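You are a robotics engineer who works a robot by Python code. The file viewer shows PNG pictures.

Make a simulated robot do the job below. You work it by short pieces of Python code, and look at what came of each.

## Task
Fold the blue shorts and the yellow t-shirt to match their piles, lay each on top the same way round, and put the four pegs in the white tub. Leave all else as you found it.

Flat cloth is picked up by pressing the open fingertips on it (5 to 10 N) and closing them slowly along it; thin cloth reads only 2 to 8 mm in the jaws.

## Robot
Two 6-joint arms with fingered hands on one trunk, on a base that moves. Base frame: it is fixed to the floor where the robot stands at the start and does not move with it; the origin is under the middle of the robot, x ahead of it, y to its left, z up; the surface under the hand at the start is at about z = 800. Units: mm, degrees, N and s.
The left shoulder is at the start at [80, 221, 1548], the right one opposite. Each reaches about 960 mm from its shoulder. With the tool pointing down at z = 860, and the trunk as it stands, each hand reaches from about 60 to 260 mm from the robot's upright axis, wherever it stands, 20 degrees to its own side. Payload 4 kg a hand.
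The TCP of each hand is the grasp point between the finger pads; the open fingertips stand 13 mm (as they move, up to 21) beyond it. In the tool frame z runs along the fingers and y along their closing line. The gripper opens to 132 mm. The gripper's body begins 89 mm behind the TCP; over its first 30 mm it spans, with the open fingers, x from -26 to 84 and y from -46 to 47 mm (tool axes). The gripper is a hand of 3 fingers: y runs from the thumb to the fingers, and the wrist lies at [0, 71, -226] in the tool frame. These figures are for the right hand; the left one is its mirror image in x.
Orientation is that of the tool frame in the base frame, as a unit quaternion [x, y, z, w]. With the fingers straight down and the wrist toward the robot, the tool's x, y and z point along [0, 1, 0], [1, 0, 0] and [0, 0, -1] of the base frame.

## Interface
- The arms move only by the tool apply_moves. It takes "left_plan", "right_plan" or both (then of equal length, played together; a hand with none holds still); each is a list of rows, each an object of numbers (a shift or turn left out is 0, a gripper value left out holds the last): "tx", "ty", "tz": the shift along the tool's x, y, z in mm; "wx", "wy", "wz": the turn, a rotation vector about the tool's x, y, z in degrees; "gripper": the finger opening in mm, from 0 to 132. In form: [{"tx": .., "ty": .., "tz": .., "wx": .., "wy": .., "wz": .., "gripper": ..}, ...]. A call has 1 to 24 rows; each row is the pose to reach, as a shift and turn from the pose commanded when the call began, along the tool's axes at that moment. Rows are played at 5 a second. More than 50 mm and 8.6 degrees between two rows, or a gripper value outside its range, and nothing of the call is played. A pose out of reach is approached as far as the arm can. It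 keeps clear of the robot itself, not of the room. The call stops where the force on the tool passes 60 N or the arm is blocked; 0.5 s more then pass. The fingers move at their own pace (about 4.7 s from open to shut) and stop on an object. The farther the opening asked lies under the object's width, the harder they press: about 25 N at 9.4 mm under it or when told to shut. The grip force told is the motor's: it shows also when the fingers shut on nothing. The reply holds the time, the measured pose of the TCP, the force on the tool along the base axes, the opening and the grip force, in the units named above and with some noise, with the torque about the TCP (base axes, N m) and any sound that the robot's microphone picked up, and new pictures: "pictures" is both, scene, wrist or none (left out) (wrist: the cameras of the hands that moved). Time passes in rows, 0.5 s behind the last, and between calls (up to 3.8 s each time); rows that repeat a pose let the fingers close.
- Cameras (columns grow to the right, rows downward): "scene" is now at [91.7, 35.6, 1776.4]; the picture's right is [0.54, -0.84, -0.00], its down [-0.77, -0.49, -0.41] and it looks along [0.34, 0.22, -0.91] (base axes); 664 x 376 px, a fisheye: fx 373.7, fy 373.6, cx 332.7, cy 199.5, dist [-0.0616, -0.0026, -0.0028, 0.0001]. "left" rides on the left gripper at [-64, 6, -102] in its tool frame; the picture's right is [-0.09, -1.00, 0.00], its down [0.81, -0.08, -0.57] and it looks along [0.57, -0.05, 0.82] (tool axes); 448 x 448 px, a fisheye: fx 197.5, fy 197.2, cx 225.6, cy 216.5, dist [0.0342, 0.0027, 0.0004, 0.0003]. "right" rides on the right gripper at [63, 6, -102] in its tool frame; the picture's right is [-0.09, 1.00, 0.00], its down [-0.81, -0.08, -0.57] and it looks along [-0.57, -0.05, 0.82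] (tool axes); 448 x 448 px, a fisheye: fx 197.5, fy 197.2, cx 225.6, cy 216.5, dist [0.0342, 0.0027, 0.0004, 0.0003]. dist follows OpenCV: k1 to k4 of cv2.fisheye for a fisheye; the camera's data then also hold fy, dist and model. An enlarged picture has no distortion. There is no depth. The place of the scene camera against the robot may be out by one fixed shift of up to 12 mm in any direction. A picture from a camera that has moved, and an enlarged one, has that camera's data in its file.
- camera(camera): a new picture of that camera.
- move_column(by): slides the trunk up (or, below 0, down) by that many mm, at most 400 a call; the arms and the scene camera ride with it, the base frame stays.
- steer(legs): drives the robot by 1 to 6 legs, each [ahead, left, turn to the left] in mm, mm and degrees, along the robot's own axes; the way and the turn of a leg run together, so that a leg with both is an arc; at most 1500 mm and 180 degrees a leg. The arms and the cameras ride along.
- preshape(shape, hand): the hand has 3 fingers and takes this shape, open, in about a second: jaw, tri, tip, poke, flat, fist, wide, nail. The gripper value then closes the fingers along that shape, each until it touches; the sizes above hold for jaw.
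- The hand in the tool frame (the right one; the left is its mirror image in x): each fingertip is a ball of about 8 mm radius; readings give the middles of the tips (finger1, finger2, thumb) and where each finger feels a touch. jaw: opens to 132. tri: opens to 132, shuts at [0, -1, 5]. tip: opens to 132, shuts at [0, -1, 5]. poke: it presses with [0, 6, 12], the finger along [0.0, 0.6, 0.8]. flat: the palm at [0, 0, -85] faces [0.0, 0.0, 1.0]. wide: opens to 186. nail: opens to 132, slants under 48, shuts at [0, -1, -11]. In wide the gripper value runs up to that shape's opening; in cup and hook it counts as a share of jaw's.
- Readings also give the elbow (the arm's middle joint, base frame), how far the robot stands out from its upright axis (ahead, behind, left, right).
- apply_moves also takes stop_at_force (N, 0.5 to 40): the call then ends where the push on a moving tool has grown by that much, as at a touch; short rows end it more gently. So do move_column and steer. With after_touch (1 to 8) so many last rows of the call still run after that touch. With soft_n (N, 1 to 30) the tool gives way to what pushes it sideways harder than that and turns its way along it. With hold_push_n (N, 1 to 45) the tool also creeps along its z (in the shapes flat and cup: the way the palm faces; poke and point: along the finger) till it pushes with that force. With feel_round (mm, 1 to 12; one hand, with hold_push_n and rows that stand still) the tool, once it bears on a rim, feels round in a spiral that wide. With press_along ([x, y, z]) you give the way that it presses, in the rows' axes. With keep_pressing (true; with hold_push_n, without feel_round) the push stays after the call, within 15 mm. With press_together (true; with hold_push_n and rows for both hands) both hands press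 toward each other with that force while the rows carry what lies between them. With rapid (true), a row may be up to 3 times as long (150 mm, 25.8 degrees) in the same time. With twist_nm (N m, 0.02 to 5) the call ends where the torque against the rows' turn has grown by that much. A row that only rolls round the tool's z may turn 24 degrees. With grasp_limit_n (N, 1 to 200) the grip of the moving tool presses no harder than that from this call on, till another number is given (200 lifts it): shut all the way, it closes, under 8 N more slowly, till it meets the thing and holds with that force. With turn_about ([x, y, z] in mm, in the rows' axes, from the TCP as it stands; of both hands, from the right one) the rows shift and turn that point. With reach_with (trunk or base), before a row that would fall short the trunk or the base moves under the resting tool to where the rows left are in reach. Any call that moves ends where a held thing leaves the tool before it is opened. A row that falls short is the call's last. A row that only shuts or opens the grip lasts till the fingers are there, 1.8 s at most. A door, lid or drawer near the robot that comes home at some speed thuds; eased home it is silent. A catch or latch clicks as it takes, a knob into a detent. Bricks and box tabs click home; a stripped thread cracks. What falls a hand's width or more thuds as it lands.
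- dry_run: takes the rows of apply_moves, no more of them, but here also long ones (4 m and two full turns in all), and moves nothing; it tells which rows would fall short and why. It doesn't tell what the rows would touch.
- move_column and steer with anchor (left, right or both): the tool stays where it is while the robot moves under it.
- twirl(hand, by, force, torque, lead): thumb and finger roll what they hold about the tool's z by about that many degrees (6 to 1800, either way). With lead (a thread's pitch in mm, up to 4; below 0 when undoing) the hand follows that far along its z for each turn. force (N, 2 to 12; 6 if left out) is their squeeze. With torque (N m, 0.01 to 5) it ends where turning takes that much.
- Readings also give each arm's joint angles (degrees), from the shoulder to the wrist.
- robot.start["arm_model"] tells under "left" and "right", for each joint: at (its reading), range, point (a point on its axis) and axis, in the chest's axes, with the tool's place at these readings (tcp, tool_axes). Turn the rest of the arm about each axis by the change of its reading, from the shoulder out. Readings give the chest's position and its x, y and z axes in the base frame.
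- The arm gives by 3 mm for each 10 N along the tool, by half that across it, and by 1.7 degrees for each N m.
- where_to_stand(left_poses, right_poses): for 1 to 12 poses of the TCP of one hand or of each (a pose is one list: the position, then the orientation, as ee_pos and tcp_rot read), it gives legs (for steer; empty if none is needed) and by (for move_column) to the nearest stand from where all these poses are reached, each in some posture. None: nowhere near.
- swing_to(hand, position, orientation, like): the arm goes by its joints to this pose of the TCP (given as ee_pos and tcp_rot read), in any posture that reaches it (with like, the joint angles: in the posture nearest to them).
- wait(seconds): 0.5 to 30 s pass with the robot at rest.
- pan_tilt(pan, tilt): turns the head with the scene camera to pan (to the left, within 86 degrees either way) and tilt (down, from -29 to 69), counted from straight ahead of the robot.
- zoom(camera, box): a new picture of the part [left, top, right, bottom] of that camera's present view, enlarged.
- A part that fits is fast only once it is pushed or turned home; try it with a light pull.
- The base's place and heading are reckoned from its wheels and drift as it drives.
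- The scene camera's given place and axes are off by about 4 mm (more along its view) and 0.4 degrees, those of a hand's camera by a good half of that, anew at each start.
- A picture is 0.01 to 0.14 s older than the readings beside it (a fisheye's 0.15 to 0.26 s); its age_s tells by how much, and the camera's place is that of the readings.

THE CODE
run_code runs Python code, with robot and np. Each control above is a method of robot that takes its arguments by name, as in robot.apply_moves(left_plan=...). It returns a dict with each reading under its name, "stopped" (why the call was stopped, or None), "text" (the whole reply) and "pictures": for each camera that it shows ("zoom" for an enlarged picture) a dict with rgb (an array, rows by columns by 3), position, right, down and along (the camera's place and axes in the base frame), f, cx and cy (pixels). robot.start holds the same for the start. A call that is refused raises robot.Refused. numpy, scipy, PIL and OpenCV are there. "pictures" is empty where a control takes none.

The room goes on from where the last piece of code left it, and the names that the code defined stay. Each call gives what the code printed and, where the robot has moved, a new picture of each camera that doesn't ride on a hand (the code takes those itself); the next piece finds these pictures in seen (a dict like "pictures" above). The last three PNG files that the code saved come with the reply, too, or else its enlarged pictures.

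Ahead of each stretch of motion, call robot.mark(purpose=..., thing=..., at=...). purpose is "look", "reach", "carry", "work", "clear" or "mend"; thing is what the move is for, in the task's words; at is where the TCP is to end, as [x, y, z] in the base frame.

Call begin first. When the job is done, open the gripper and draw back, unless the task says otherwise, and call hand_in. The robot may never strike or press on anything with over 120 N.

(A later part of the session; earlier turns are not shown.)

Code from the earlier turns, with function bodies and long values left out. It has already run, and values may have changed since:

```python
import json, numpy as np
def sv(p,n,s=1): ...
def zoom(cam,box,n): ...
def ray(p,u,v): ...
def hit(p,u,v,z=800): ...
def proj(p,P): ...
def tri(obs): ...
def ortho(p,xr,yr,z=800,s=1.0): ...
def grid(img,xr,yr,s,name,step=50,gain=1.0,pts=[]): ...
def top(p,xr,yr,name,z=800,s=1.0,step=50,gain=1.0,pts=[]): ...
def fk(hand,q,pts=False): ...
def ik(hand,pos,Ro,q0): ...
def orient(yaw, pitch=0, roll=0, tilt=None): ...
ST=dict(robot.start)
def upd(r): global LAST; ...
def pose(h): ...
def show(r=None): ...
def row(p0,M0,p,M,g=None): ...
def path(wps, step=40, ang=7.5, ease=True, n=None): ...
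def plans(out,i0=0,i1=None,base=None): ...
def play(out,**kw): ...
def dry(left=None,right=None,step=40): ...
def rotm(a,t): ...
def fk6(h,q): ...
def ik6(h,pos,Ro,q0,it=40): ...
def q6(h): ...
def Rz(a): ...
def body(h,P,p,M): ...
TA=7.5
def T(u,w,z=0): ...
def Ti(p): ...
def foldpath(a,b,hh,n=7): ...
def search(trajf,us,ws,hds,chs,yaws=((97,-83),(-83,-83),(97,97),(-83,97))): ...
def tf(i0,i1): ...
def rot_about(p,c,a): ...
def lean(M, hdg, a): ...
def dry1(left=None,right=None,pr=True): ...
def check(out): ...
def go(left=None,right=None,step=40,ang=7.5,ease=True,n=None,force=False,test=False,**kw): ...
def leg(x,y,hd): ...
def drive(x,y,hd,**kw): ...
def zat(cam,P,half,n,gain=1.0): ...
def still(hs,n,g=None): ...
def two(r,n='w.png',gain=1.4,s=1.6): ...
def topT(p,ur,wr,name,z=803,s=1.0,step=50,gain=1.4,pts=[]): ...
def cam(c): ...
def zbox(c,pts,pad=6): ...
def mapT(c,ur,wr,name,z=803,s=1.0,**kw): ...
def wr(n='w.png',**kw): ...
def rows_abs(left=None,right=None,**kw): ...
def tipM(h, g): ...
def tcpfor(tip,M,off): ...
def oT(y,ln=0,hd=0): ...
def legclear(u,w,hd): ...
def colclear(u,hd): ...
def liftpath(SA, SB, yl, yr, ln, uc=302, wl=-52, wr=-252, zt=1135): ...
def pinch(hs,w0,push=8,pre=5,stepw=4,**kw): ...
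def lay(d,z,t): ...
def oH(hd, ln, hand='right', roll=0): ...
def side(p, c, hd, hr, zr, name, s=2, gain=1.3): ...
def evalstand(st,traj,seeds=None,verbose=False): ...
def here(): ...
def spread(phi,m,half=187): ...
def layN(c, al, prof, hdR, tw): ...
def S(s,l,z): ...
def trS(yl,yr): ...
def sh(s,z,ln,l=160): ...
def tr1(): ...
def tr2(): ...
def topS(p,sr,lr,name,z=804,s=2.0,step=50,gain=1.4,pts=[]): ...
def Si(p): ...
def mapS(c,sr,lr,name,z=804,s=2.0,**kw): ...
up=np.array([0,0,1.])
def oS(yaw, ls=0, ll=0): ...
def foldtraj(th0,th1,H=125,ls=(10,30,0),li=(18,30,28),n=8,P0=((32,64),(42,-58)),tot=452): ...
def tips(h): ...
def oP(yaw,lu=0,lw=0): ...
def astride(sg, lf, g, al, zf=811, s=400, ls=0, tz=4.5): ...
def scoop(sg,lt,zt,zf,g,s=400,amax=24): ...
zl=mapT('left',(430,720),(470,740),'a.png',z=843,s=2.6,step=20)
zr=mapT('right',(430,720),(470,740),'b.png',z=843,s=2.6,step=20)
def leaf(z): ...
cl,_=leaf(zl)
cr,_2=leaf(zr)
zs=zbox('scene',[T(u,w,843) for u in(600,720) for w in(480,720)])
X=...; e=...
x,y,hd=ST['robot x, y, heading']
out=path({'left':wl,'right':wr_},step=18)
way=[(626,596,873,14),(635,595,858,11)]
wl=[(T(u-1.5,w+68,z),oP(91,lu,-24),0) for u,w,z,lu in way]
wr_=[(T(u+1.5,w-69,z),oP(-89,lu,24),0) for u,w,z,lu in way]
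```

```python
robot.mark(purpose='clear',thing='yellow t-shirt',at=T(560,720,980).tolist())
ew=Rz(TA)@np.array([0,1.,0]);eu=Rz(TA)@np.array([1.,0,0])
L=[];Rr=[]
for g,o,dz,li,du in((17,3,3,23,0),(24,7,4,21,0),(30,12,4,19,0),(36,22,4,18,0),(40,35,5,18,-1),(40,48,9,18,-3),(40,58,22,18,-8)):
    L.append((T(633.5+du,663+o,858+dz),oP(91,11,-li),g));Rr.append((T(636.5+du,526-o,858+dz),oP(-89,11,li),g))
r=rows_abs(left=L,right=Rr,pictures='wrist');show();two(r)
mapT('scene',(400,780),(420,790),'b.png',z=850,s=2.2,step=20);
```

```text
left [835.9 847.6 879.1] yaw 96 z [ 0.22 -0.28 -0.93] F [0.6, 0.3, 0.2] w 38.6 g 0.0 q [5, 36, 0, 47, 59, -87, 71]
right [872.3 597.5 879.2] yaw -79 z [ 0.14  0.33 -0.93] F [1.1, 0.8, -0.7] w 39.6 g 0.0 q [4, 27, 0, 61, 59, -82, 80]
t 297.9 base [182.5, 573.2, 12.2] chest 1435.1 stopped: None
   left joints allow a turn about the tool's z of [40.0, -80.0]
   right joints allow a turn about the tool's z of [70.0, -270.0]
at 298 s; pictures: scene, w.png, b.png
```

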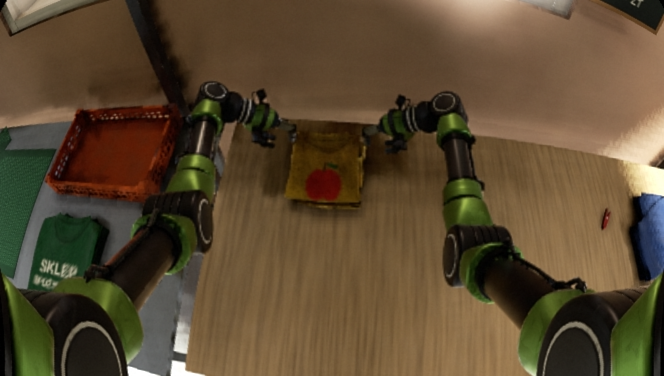

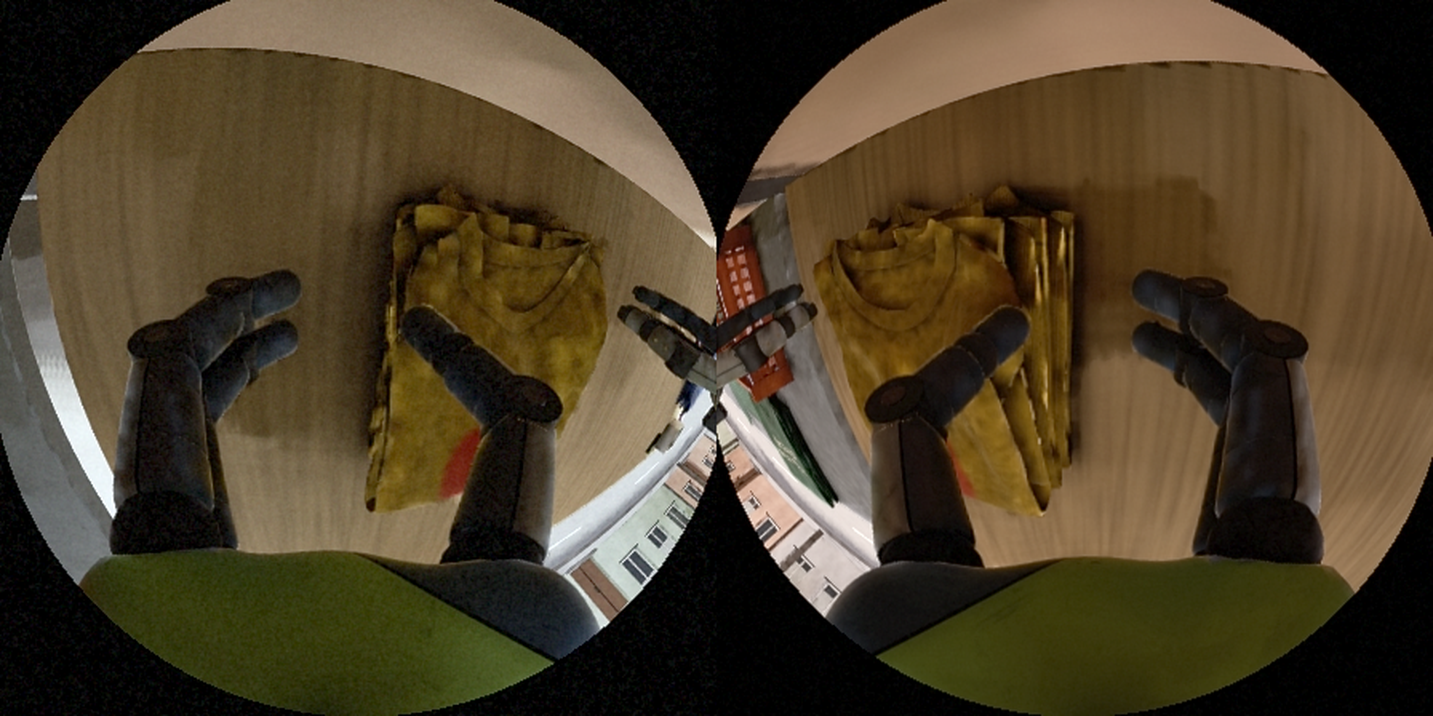

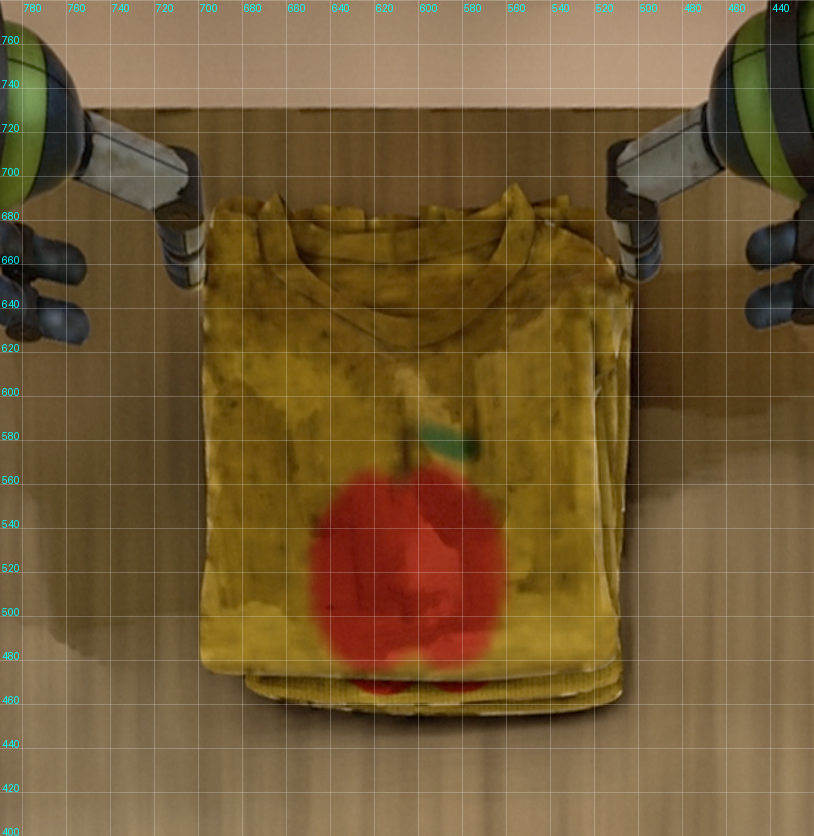

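```python
zat('left',T(590,630,850),100,'z1.png',1.8);zat('right',T(590,560,850),100,'z2.png',1.8);zat('scene',T(580,600,850),32,'z3.png',1.6);
```

```text
at 298 s; pictures: z1.png, z2.png, z3.png
```

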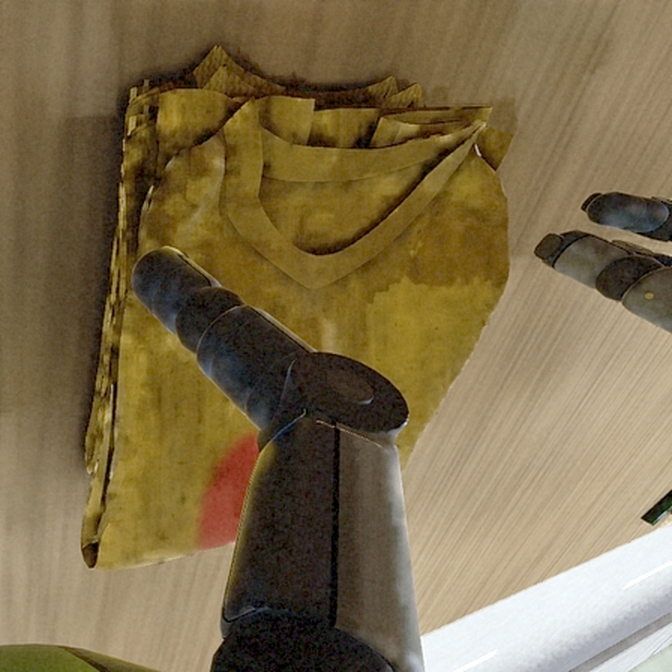

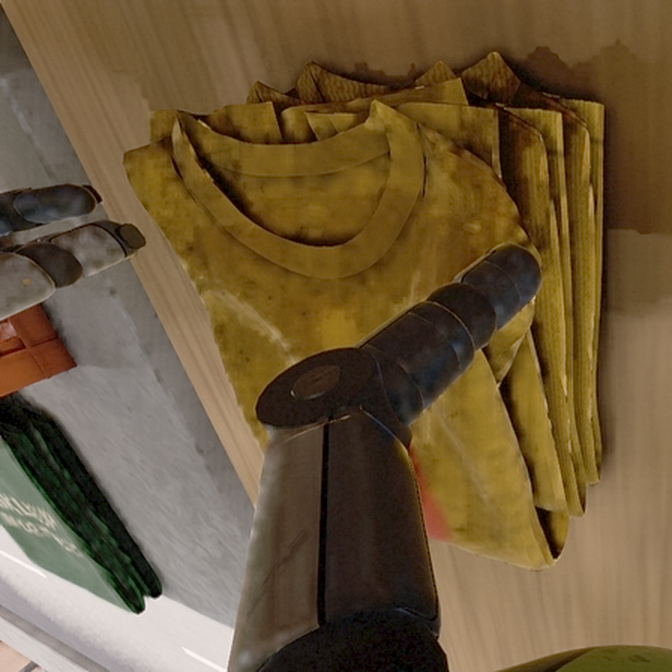

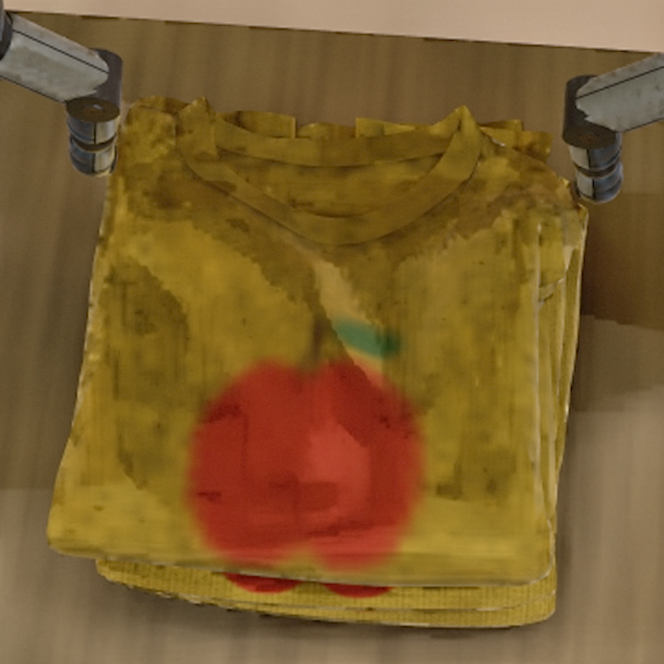

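```python
x,y,hd=ST['robot x, y, heading'];Q=Rz(hd);B0=np.array([x,y,0.])
def rb(a,b,z): return B0+Q@np.array([a,b,0])+[0,0,z]
pl,Ml=pose('left');pr,Mr=pose('right')
wl=[(pl+up*35-eu*30+ew*12,Ml,40),(rb(500,270,945),orient(hd+75),40)];wr_=[(pr+up*35-eu*30-ew*12,Mr,40),(rb(440,-300,945),orient(hd-80),40)]
if go(left=wl,right=wr_,test=True):
    r=go(left=wl,right=wr_)
    robot.mark(purpose='reach',thing='pegs',at=T(490,-310,815).tolist())
    r=upd(robot.move_column(by=1495-ST['chest position'][2]))
    print(legclear(-140,-520,3),colclear(-140,3))
    p=T(-140,-520);r=drive(p[0],p[1],3+TA);show()
    mapT('scene',(0,700),(-920,-200),'b.png',z=808,s=1.3);
```

```text
10 rows left hand would fall short: row 7, 8, 9, 10 (row 7: joint 5 at its end (1 is at the shoulder); short by 6.0 mm and 1.0 degrees; the last pose is in reach with the trunk moved by 100.0 mm; with reach_with the robot looks for a place from which the rows are in reach) | right hand would fall short: row 8, 9, 10 (row 8: joint 5 at its end (1 is at the shoulder); short by 36.0 mm and 3.0 degrees; the last pose is in reach with the trunk moved by 150.0 mm; with reach_with the robot looks for a place from which the rows are in reach)
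at 298 s; pictures: scene
```

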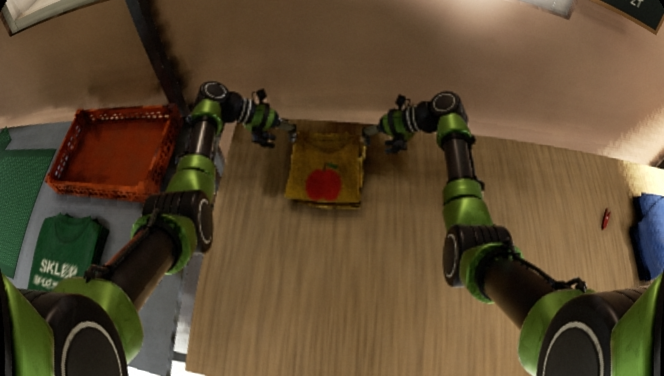

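```python
wl=[(pl+up*30-eu*30+ew*12,Ml,40),(rb(520,260,925),oP(85,18,-5),40)];wr_=[(pr+up*30-eu*30-ew*12,Mr,40),(rb(450,-290,925),oP(-85,20,5),40)]
if go(left=wl,right=wr_,test=True):
    r=go(left=wl,right=wr_)
    robot.mark(purpose='reach',thing='pegs',at=T(490,-310,815).tolist())
    r=upd(robot.move_column(by=1500-ST['chest position'][2]))
    print(legclear(-140,-520,3),colclear(-140,3))
    p=T(-140,-520);r=drive(p[0],p[1],3+TA);show()
    mapT('scene',(0,700),(-920,-200),'b.png',z=808,s=1.3);
```

```text
9 rows every row is in reach
89 197
leg [ -152.4 -1046.5    -1.7]
left [ 701.5 -155.1  991.6] yaw 91 z [ 0.31 -0.04 -0.95] F [0.3, 0.2, 0.6] w 38.6 g 0.0 q [19, 4, 0, 105, 49, -110, 72]
right [ 734.2 -706.4  990.8] yaw -79 z [ 0.33  0.12 -0.94] F [0.7, 0.1, 0.7] w 39.6 g 0.0 q [28, -7, 0, 117, 50, -108, 72]
t 307.0 base [241.6, -505.3, 10.5] chest 1499.4 stopped: None
at 307 s; pictures: scene, b.png
```

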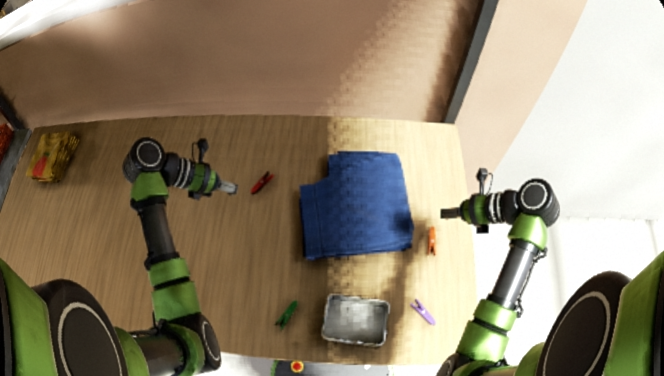

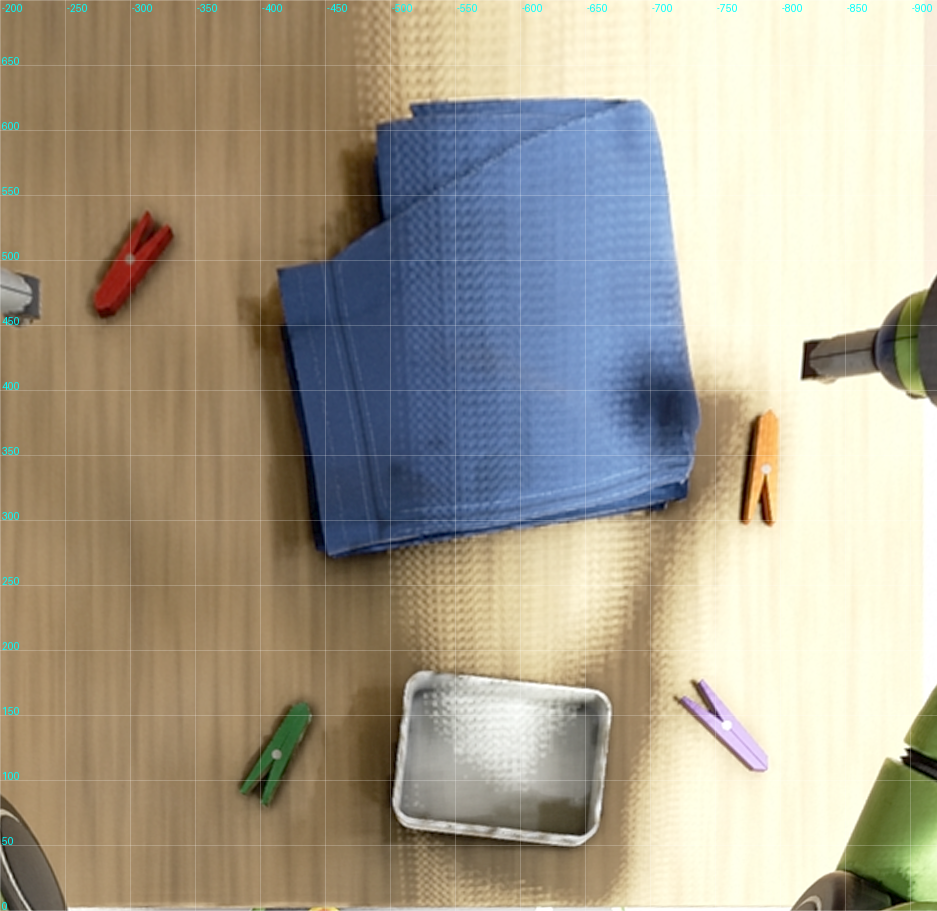

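```python
mapT('left',(430,570),(-370,-230),'a.png',z=812,s=4,step=10);mapT('right',(260,440),(-850,-680),'b.png',z=812,s=3.5,step=10);mapT('scene',(20,440),(-850,-470),'c.png',z=855,s=2,step=20)
c=cam('right');p,M=pose('right')
def toolpt(u,v,xt):
    d=M.T@ray(c,u,v);o=M.T@(np.array(c['position'])-p);t=(xt-o[0])/d[0];return (o+t*d).round(1)
for nm,(u,v,xt) in dict(thumbknuckle=(896,399,8),thumbouter=(868,402,0),thumbprox=(875,480,0),thumbtip=(1012,326,0),thumbmid=(968,345,0),fingknuckle=(1278,340,20),fingouter=(1306,345,12),fingprox=(1322,490,12)).items():
    print(nm,toolpt(u/1.6-448,v/1.6,xt))
```

```text
thumbknuckle [  8.  -52.2 -41.7]
thumbouter [  0.  -72.8 -34.6]
thumbprox [  0.  -53.1 -65.3]
thumbtip [  0.  -25.5   7.9]
thumbmid [  0.  -41.6  -3.6]
fingknuckle [ 20.   54.8 -42.6]
fingouter [ 12.   71.9 -35.6]
fingprox [ 12.   48.9 -80.5]
at 307 s; pictures: a.png, b.png, c.png
```

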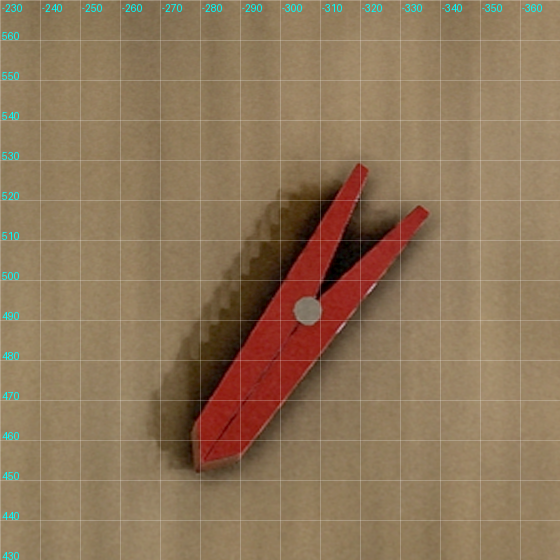

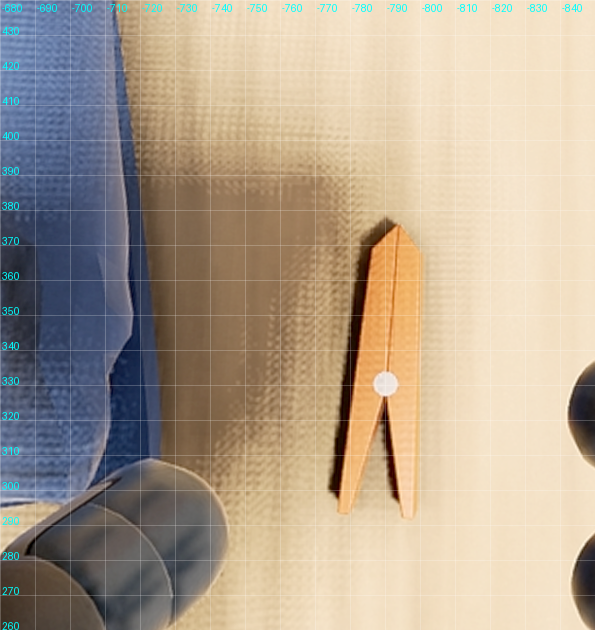

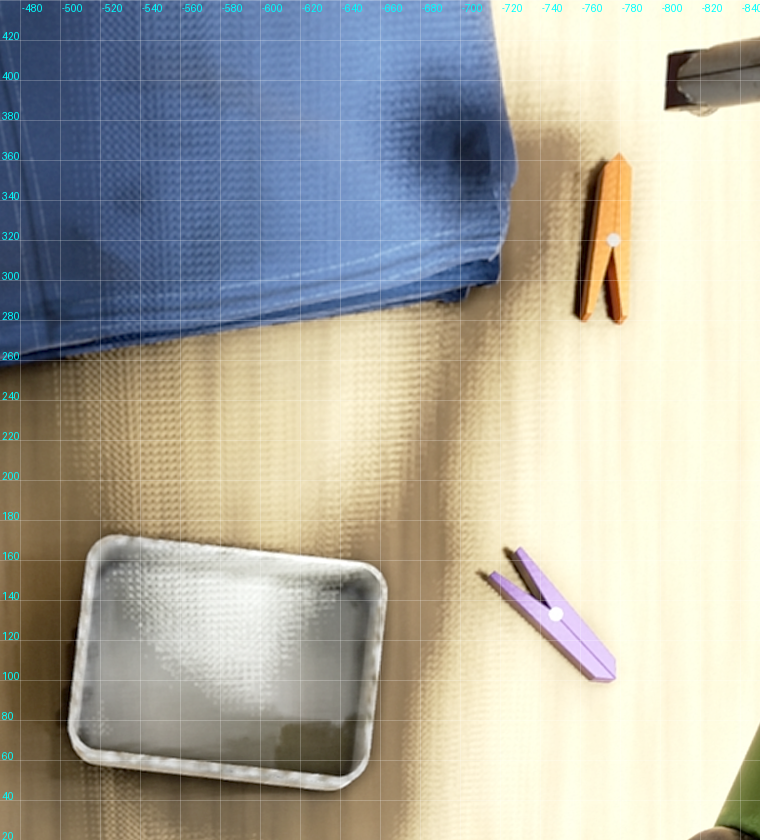

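```python
x,y,hd=ST['robot x, y, heading'];ch=ST['chest position'][2]
MLr=oP(55,3,0);MRo=oP(-95,2,3)
wl=[(T(484,-302,868),oP(55,6,0),32)];wr_=[(T(334,-796,878),oP(-95,6,4),29)]
print(evalstand((x,y,hd,ch),{'left':[(wl[0][0],wl[0][1]),(T(487,-303,816),MLr),(T(103,-615,822),oP(84,0,-20)),(T(120,-418,816),oP(61,0,0))],'right':[(wr_[0][0],wr_[0][1]),(T(337,-792,816),MRo),(T(140,-765,816),oP(-48,0,0)),(T(106,-560,822),oP(-96,0,20))]},verbose=True))
if go(left=wl,right=wr_,step=28,test=True):
    r=go(left=wl,right=wr_,step=28,pictures='wrist');show();two(r)
    mapT('left',(430,570),(-370,-230),'a.png',z=812,s=4,step=10);mapT('right',(260,440),(-850,-680),'b.png',z=812,s=3.5,step=10)
```

```text
0 left [  4.  38.  36.  29. -97.  43.] 0.0 elbow [ 335.  240. -271.]
0 right [ 22.  -1.  92.  45. -97.  77.] 0.0 elbow [ 105. -233. -375.]
1 left [  4.  37.  32.  28. -93.  42.] 26.5 elbow [ 381.  242. -217.]
1 right [ 20.   3.  78.  42. -90.  74.] 0.1 elbow [ 130. -241. -372.]
2 left [-43. -19.  94.  63. -52.  92.] 0.3 elbow [  15.  277. -367.]
2 right [  17.  -19.  100.   23. -113.   37.] 5.7 elbow [  -9. -196. -367.]
3 left [-12. -21. 101.  38. -95.  69.] 0.0 elbow [ -23.  242. -363.]
3 right [-18. -30. 101.  66. -59.  87.] 0.0 elbow [ -71. -268. -344.]
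(26.5, 73, 25, 0)
8 rows every row is in reach
left [ 829.7 -183.6  867.4] yaw 63 z [ 0.1   0.01 -0.99] F [0.6, 0.7, 0.3] w 30.7 g 0.1 q [4, 37, 0, 39, 30, -98, 44]
right [ 744.8 -692.8  878.1] yaw -87 z [ 0.09  0.08 -0.99] F [-0.5, 0.5, 1.0] w 30.4 g 0.1 q [22, -2, 0, 94, 44, -97, 77]
t 309.2 base [241.5, -504.9, 10.5] chest 1499.4 stopped: None
   left joints allow a turn about the tool's z of [220.0, -120.0]
   right joints allow a turn about the tool's z of [80.0, -30.0]
at 309 s; pictures: scene, w.png, a.png, b.png
```

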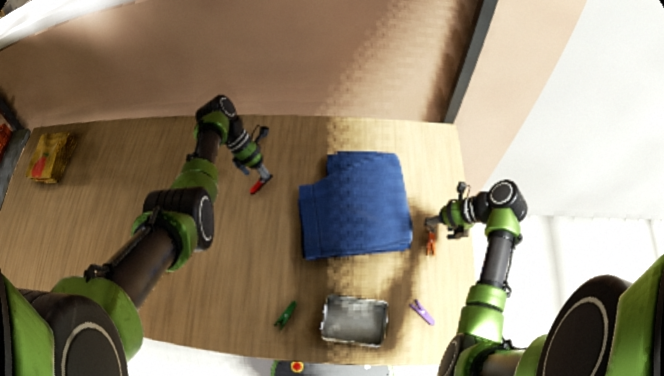

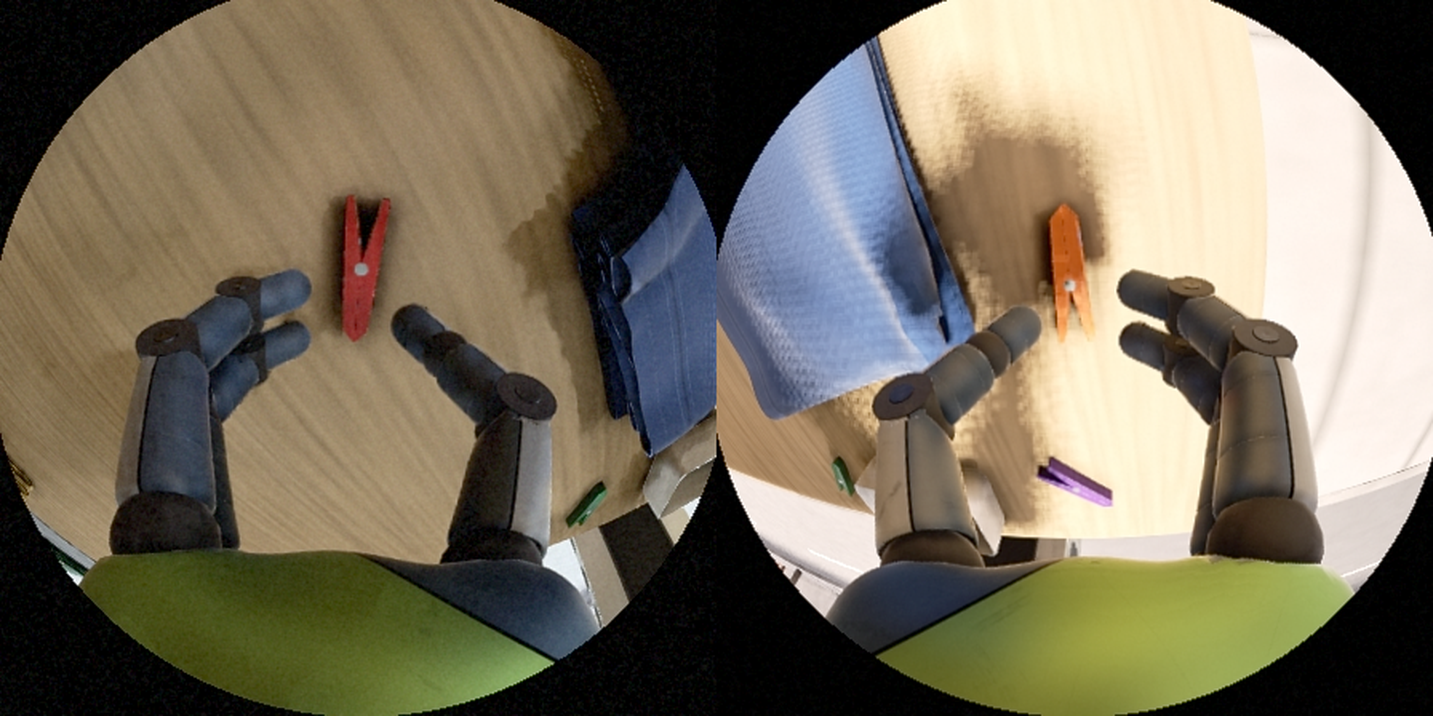

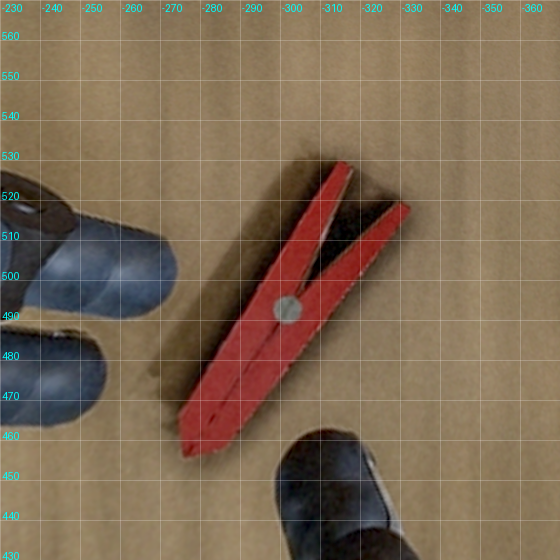

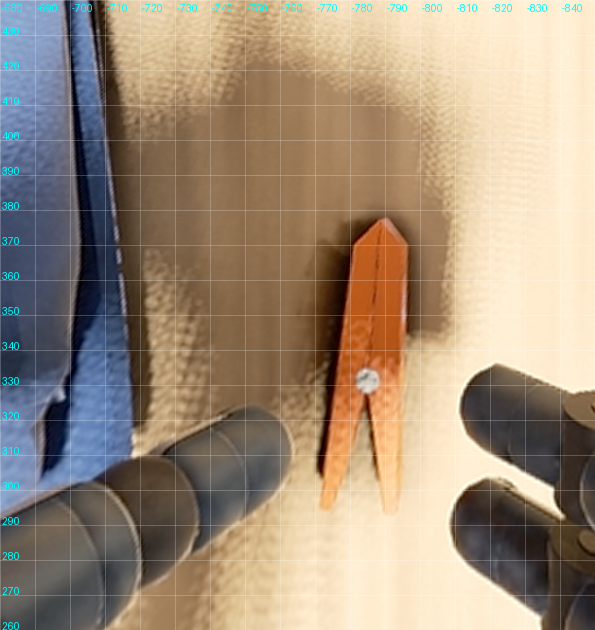

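```python
MLr=lean(orient(55+TA),-35+TA,5)
wl=[(T(486.5,-298,840),MLr,32),(T(486.8,-298,816),MLr,32)];wr_=[(T(338,-788,842),MRo,28),(T(338,-787.3,816),MRo,28)]
if go(left=wl,right=wr_,step=18,test=True):
    r=go(left=wl,right=wr_,step=18,pictures='wrist');show();two(r)
```

```text
5 rows left hand would fall short: row 3, 4, 5 (row 3: the arm is stretched; short by 12.0 mm and 1.0 degrees; the last pose is in reach with the trunk moved by -150.0 mm; with reach_with the robot looks for a place from which the rows are in reach)
at 309 s; pictures: scene
```

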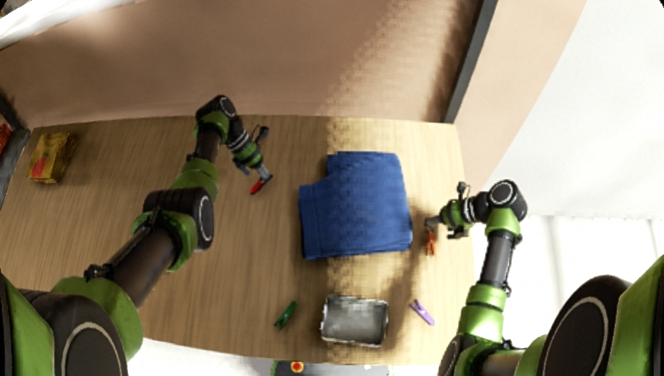

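```python
r=upd(robot.move_column(by=-30))
wl=[(T(486.8,-298,816),MLr,32)];wr_=[(T(338,-787.3,816),MRo,28)]
if go(left=wl,right=wr_,step=12,test=True):
    r=go(left=wl,right=wr_,step=12,pictures='wrist');show();two(r)
```

```text
4 rows left hand would fall short: row 4 (row 4: the arm is stretched; short by 5.0 mm and 1.0 degrees; the last pose is in reach with the trunk moved by -50.0 mm; with reach_with the robot looks for a place from which the rows are in reach)
at 310 s; pictures: scene
```

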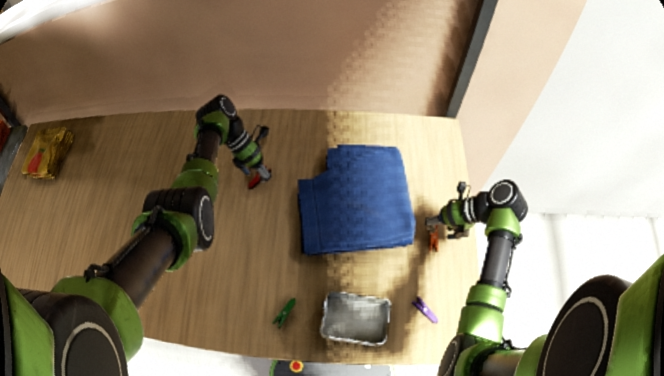

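```python
MLr=oP(55,8,-3)
wl=[(T(486.3,-297.8,817.5),MLr,32)]
if go(left=wl,right=wr_,step=12,test=True):
    r=go(left=wl,right=wr_,step=12,pictures='wrist');show();two(r)
    def tipsT(h):
        p,M=pose(h);return [np.r_[Ti(p+M@np.array(t))[:2],(p+M@np.array(t))[2]].round(1) for t in ST[h+'_fingertips']]
    print(tipsT('left'),tipsT('right'))
```

```text
4 rows every row is in reach
left [ 831.1 -180.5  817.4] yaw 63 z [ 0.15 -0.03 -0.99] F [0.6, 0.7, 0.6] w 30.7 g 0.1 q [6, 39, 0, 30, 32, -92, 38]
right [ 748.2 -685.5  816.3] yaw -87 z [ 0.03  0.06 -1.  ] F [0.1, -0.9, 2.6] w 26.1 g 0.0 q [20, 1, 0, 85, 43, -94, 78]
t 311.7 base [241.5, -504.9, 10.5] chest 1469.6 stopped: None
   right_touch [None, [-15.1, 21.1, 15.3], None]
   left joints allow a turn about the tool's z of [10.0, -120.0]
   right joints allow a turn about the tool's z of [80.0, -40.0]
[array([ 511.3, -284.9,  814.3]), array([ 491.4, -271.3,  810.6]), array([ 472.5, -317.9,  812.9])] [array([ 348.1, -810. ,  809.5]), array([ 324.7, -807.8,  808.5]), array([ 341. , -763.9,  812.4])]
at 312 s; pictures: scene, w.png
```

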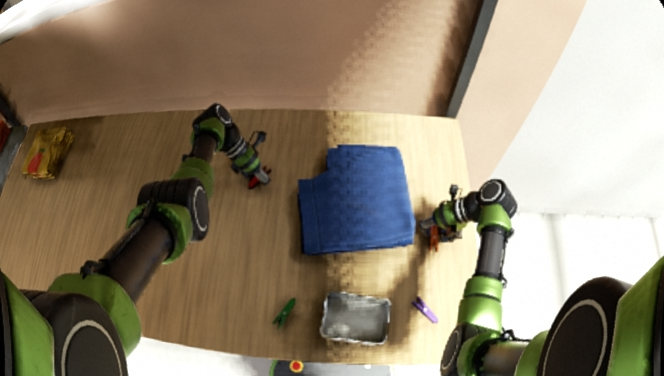

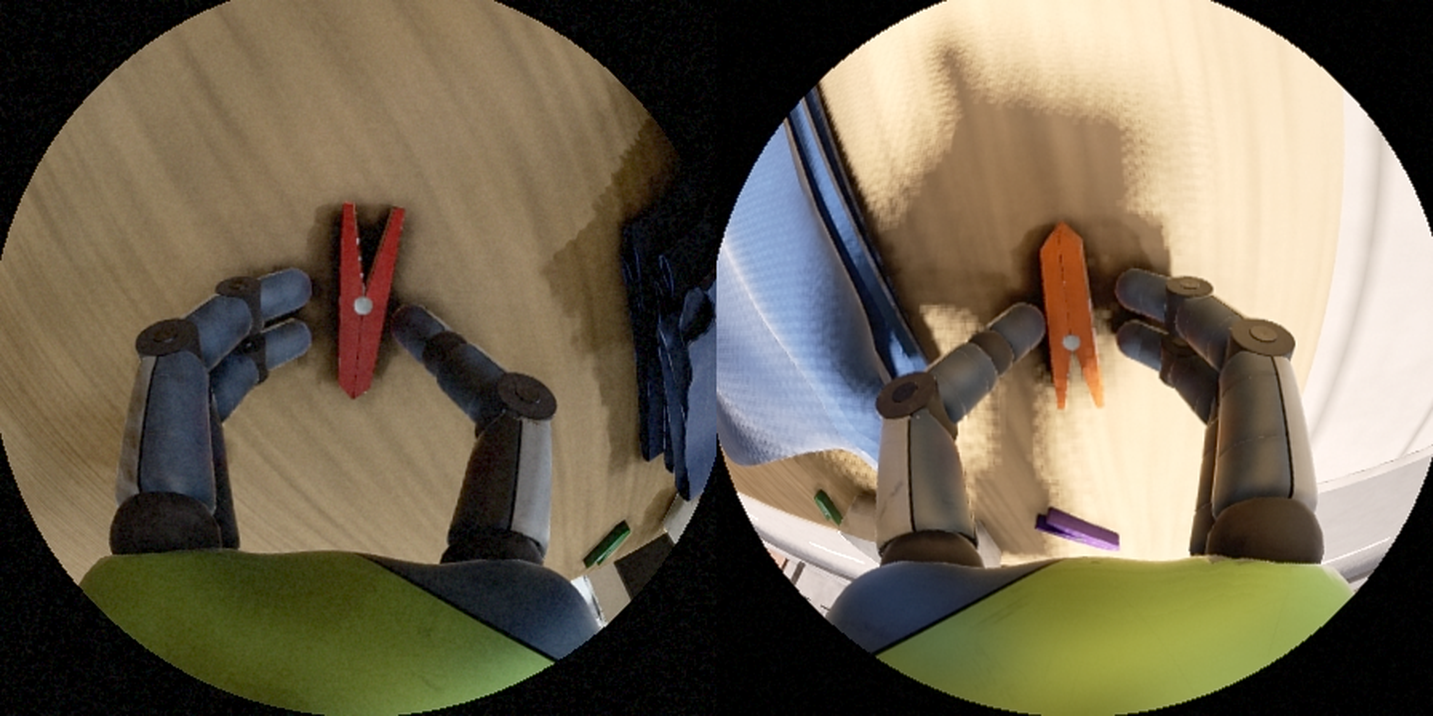

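```python
L=[(T(486,-298.5,816),MLr,g) for g in(24,18,10,0,0,0)];Rr=[(T(338,-786.3,815.5),oP(-95,1,1.5),g) for g in(22,17,10,0,0,0)]
r=rows_abs(left=L,right=Rr,grasp_limit_n=10,pictures='wrist');show();two(r,'w0.png')
if ST['left_grip_width']>10 and ST['right_grip_width']>10:
    robot.mark(purpose='carry',thing='red and orange pegs',at=T(103,-615,825).tolist())
    r=upd(robot.move_column(by=60));show();wr()
```

```text
left [ 830.9 -181.6  815.6] yaw 62 z [ 0.14 -0.04 -0.99] F [-0.3, 0.8, 0.3] w 16.5 g 9.5 q [6, 39, 0, 29, 31, -92, 37]
right [ 747.4 -684.   814.9] yaw -87 z [ 0.02  0.03 -1.  ] F [-0.5, 0.0, 0.9] w 19.8 g 10.0 q [19, 2, 0, 86, 41, -94, 79]
t 313.9 base [241.5, -504.9, 10.5] chest 1469.6 stopped: None
   left_mean force [-0.19, 0.67, 0.17]
   left_touch [[-11.5, 8.7, 5.1], [11.0, 8.3, 3.7], [-0.5, -8.8, 4.9]]
   right_mean force [-0.45, 0.2, 0.77]
   right_touch [[10.7, 8.5, 3.7], [-11.6, 10.2, 3.3], [-0.9, -7.4, 1.8]]
   left joints allow a turn about the tool's z of [10.0, -120.0]
   right joints allow a turn about the tool's z of [80.0, -40.0]
left [ 831.4 -181.4  874.7] yaw 62 z [ 0.14 -0.04 -0.99] F [0.2, -0.1, -0.2] w 16.5 g 10.2 q [6, 40, 0, 29, 31, -92, 37]
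right [ 747.9 -684.2  874.5] yaw -87 z [ 0.02  0.03 -1.  ] F [-0.6, -0.1, 0.2] w 19.8 g 10.1 q [19, 2, 0, 85, 41, -94, 79]
t 315.3 base [241.5, -504.9, 10.5] chest 1529.2 stopped: None
   left_touch [[-12.1, 9.0, 4.2], [11.2, 8.6, 3.9], [-0.3, -8.0, 3.4]]
   right_touch [[10.8, 8.6, 4.1], [-11.7, 10.3, 3.6], [-1.2, -7.9, 2.4]]
at 315 s; pictures: scene, w0.png, w.png
```

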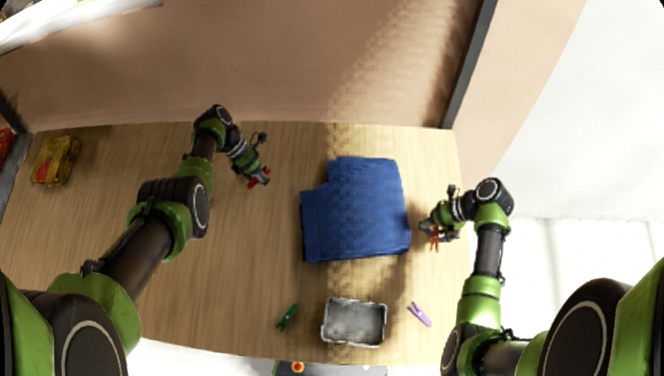

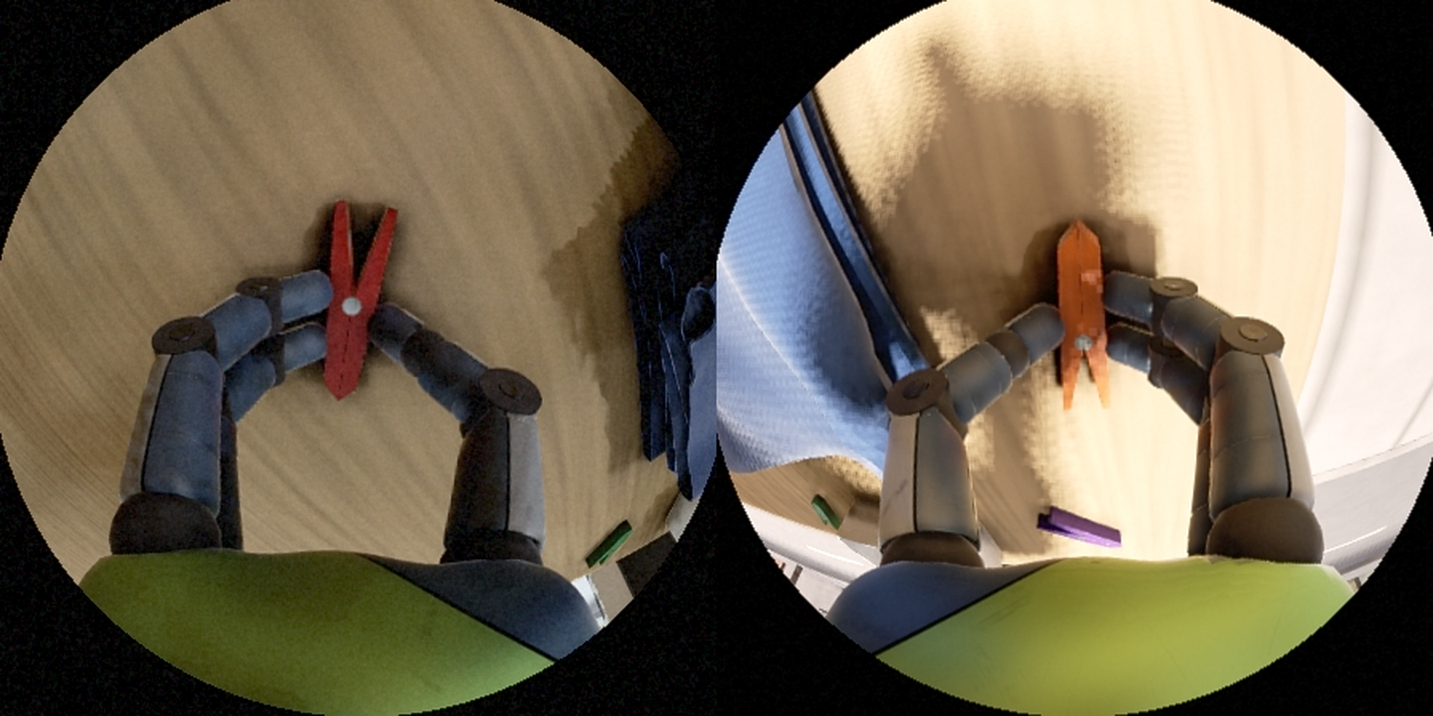

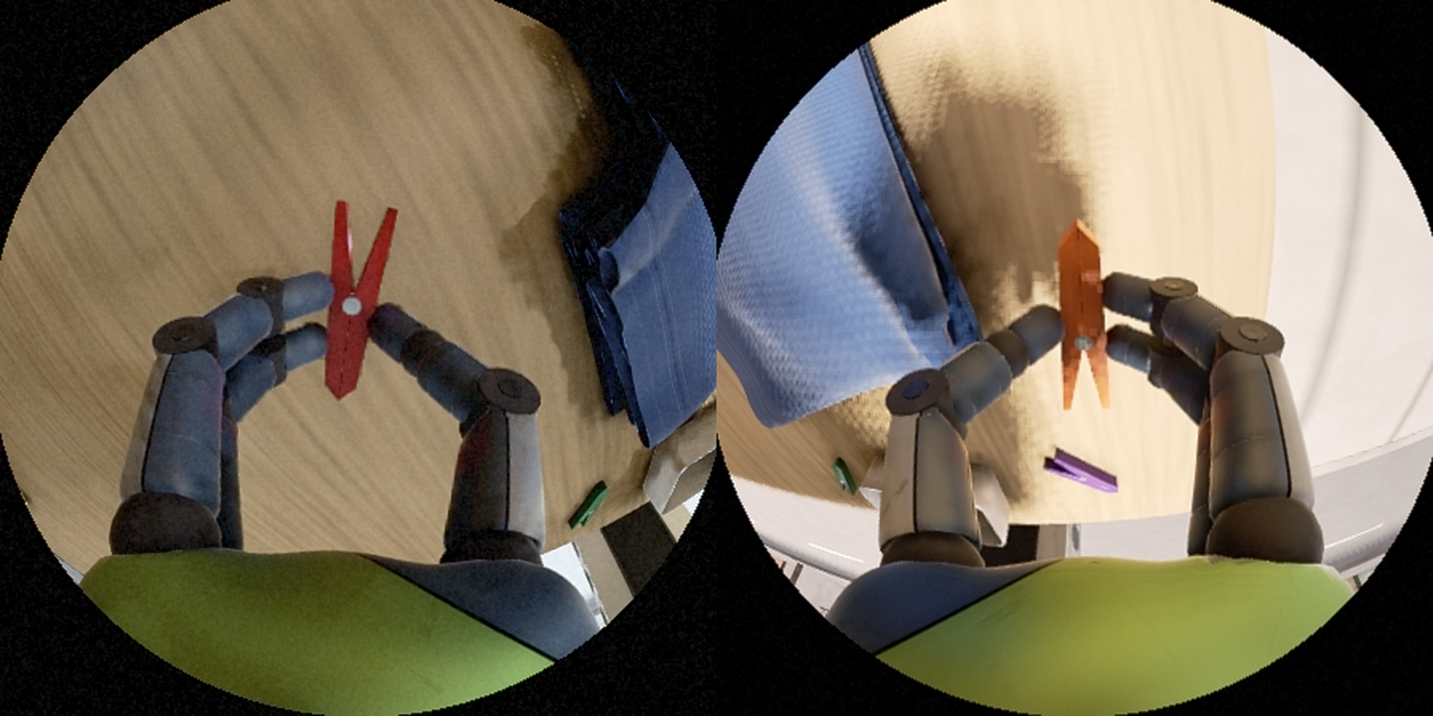

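```python
ch=ST['chest position'][2]
wl=[(T(380,-330,897),oP(65,10,-5),0),(T(200,-450,908),oP(78,6,-12),0),(T(104,-598,895),oP(84,0,-18),0)]
wr_=[(T(290,-790,890),oP(-95,6,3),0),(T(220,-790,900),oP(-96,6,6),0),(T(165,-785,900),oP(-96,5,10),0)]
out=path({'left':wl,'right':wr_});print(evalstand((x,y,hd,ch),out))
if go(left=wl,right=wr_,test=True):
    r=go(left=wl,right=wr_,pictures='wrist');show();two(r)
    zl=mapT('left',(20,200),(-690,-480),'a.png',z=855,s=3.2,step=10);zr=mapT('right',(60,230),(-840,-660),'b.png',z=814,s=3.5,step=10)
```

```text
(0.5, 127, -7, 6)
14 rows every row is in reach
left [ 490.2 -529.2  893.9] yaw 91 z [ 0.04 -0.31 -0.95] F [0.3, 0.9, 0.2] w 16.5 g 10.2 q [-42, -21, 0, 104, 56, -58, 101]
right [ 576.1 -705.3  901. ] yaw -88 z [ 0.06  0.18 -0.98] F [0.9, 0.5, 0.1] w 19.8 g 10.3 q [39, -22, 0, 109, 46, -108, 65]
t 319.5 base [241.5, -504.9, 10.5] chest 1529.2 stopped: None
   left_touch [[-12.0, 8.9, 3.7], [11.7, 9.1, 4.3], [-1.1, -7.7, 3.0]]
   right_touch [[11.2, 8.5, 4.1], [-11.9, 10.0, 3.1], [-1.4, -7.6, 1.5]]
   left joints allow a turn about the tool's z of [100.0, -40.0]
   right joints allow a turn about the tool's z of [0.0, -10.0]
at 319 s; pictures: scene, w.png, a.png, b.png
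```

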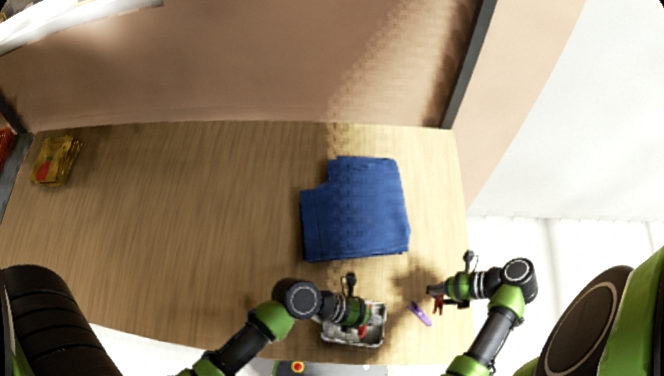

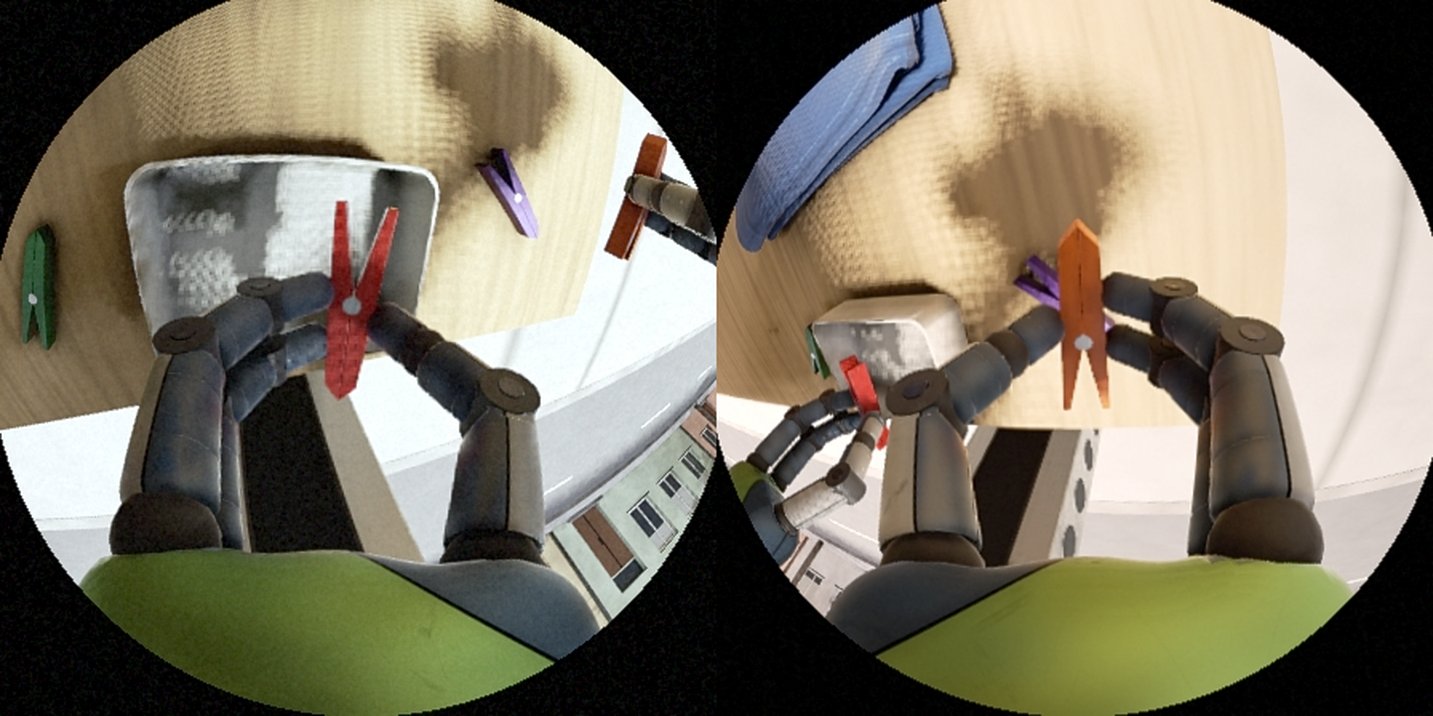

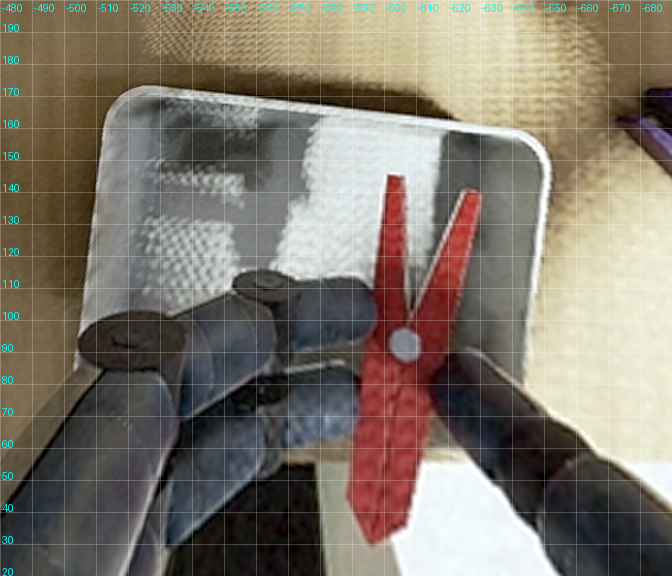

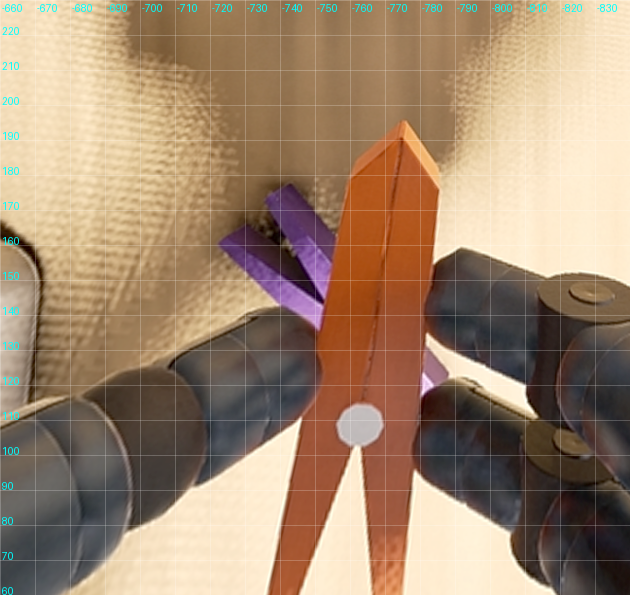

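```python
mapT('left',(20,200),(-690,-480),'a.png',z=840,s=3.2,step=10);mapT('right',(20,200),(-690,-480),'b.png',z=840,s=3.2,step=10);mapT('left',(50,190),(-480,-340),'c.png',z=815,s=4,step=10);print(Ti(cam('left')['position']),cam('left')['position'][2],Ti(cam('right')['position']))
```

```text
[ 166.9824528  -568.05537622    0.        ] 991.9 [ 219.68375691 -816.66113349    0.        ]
at 319 s; pictures: a.png, b.png, c.png
```

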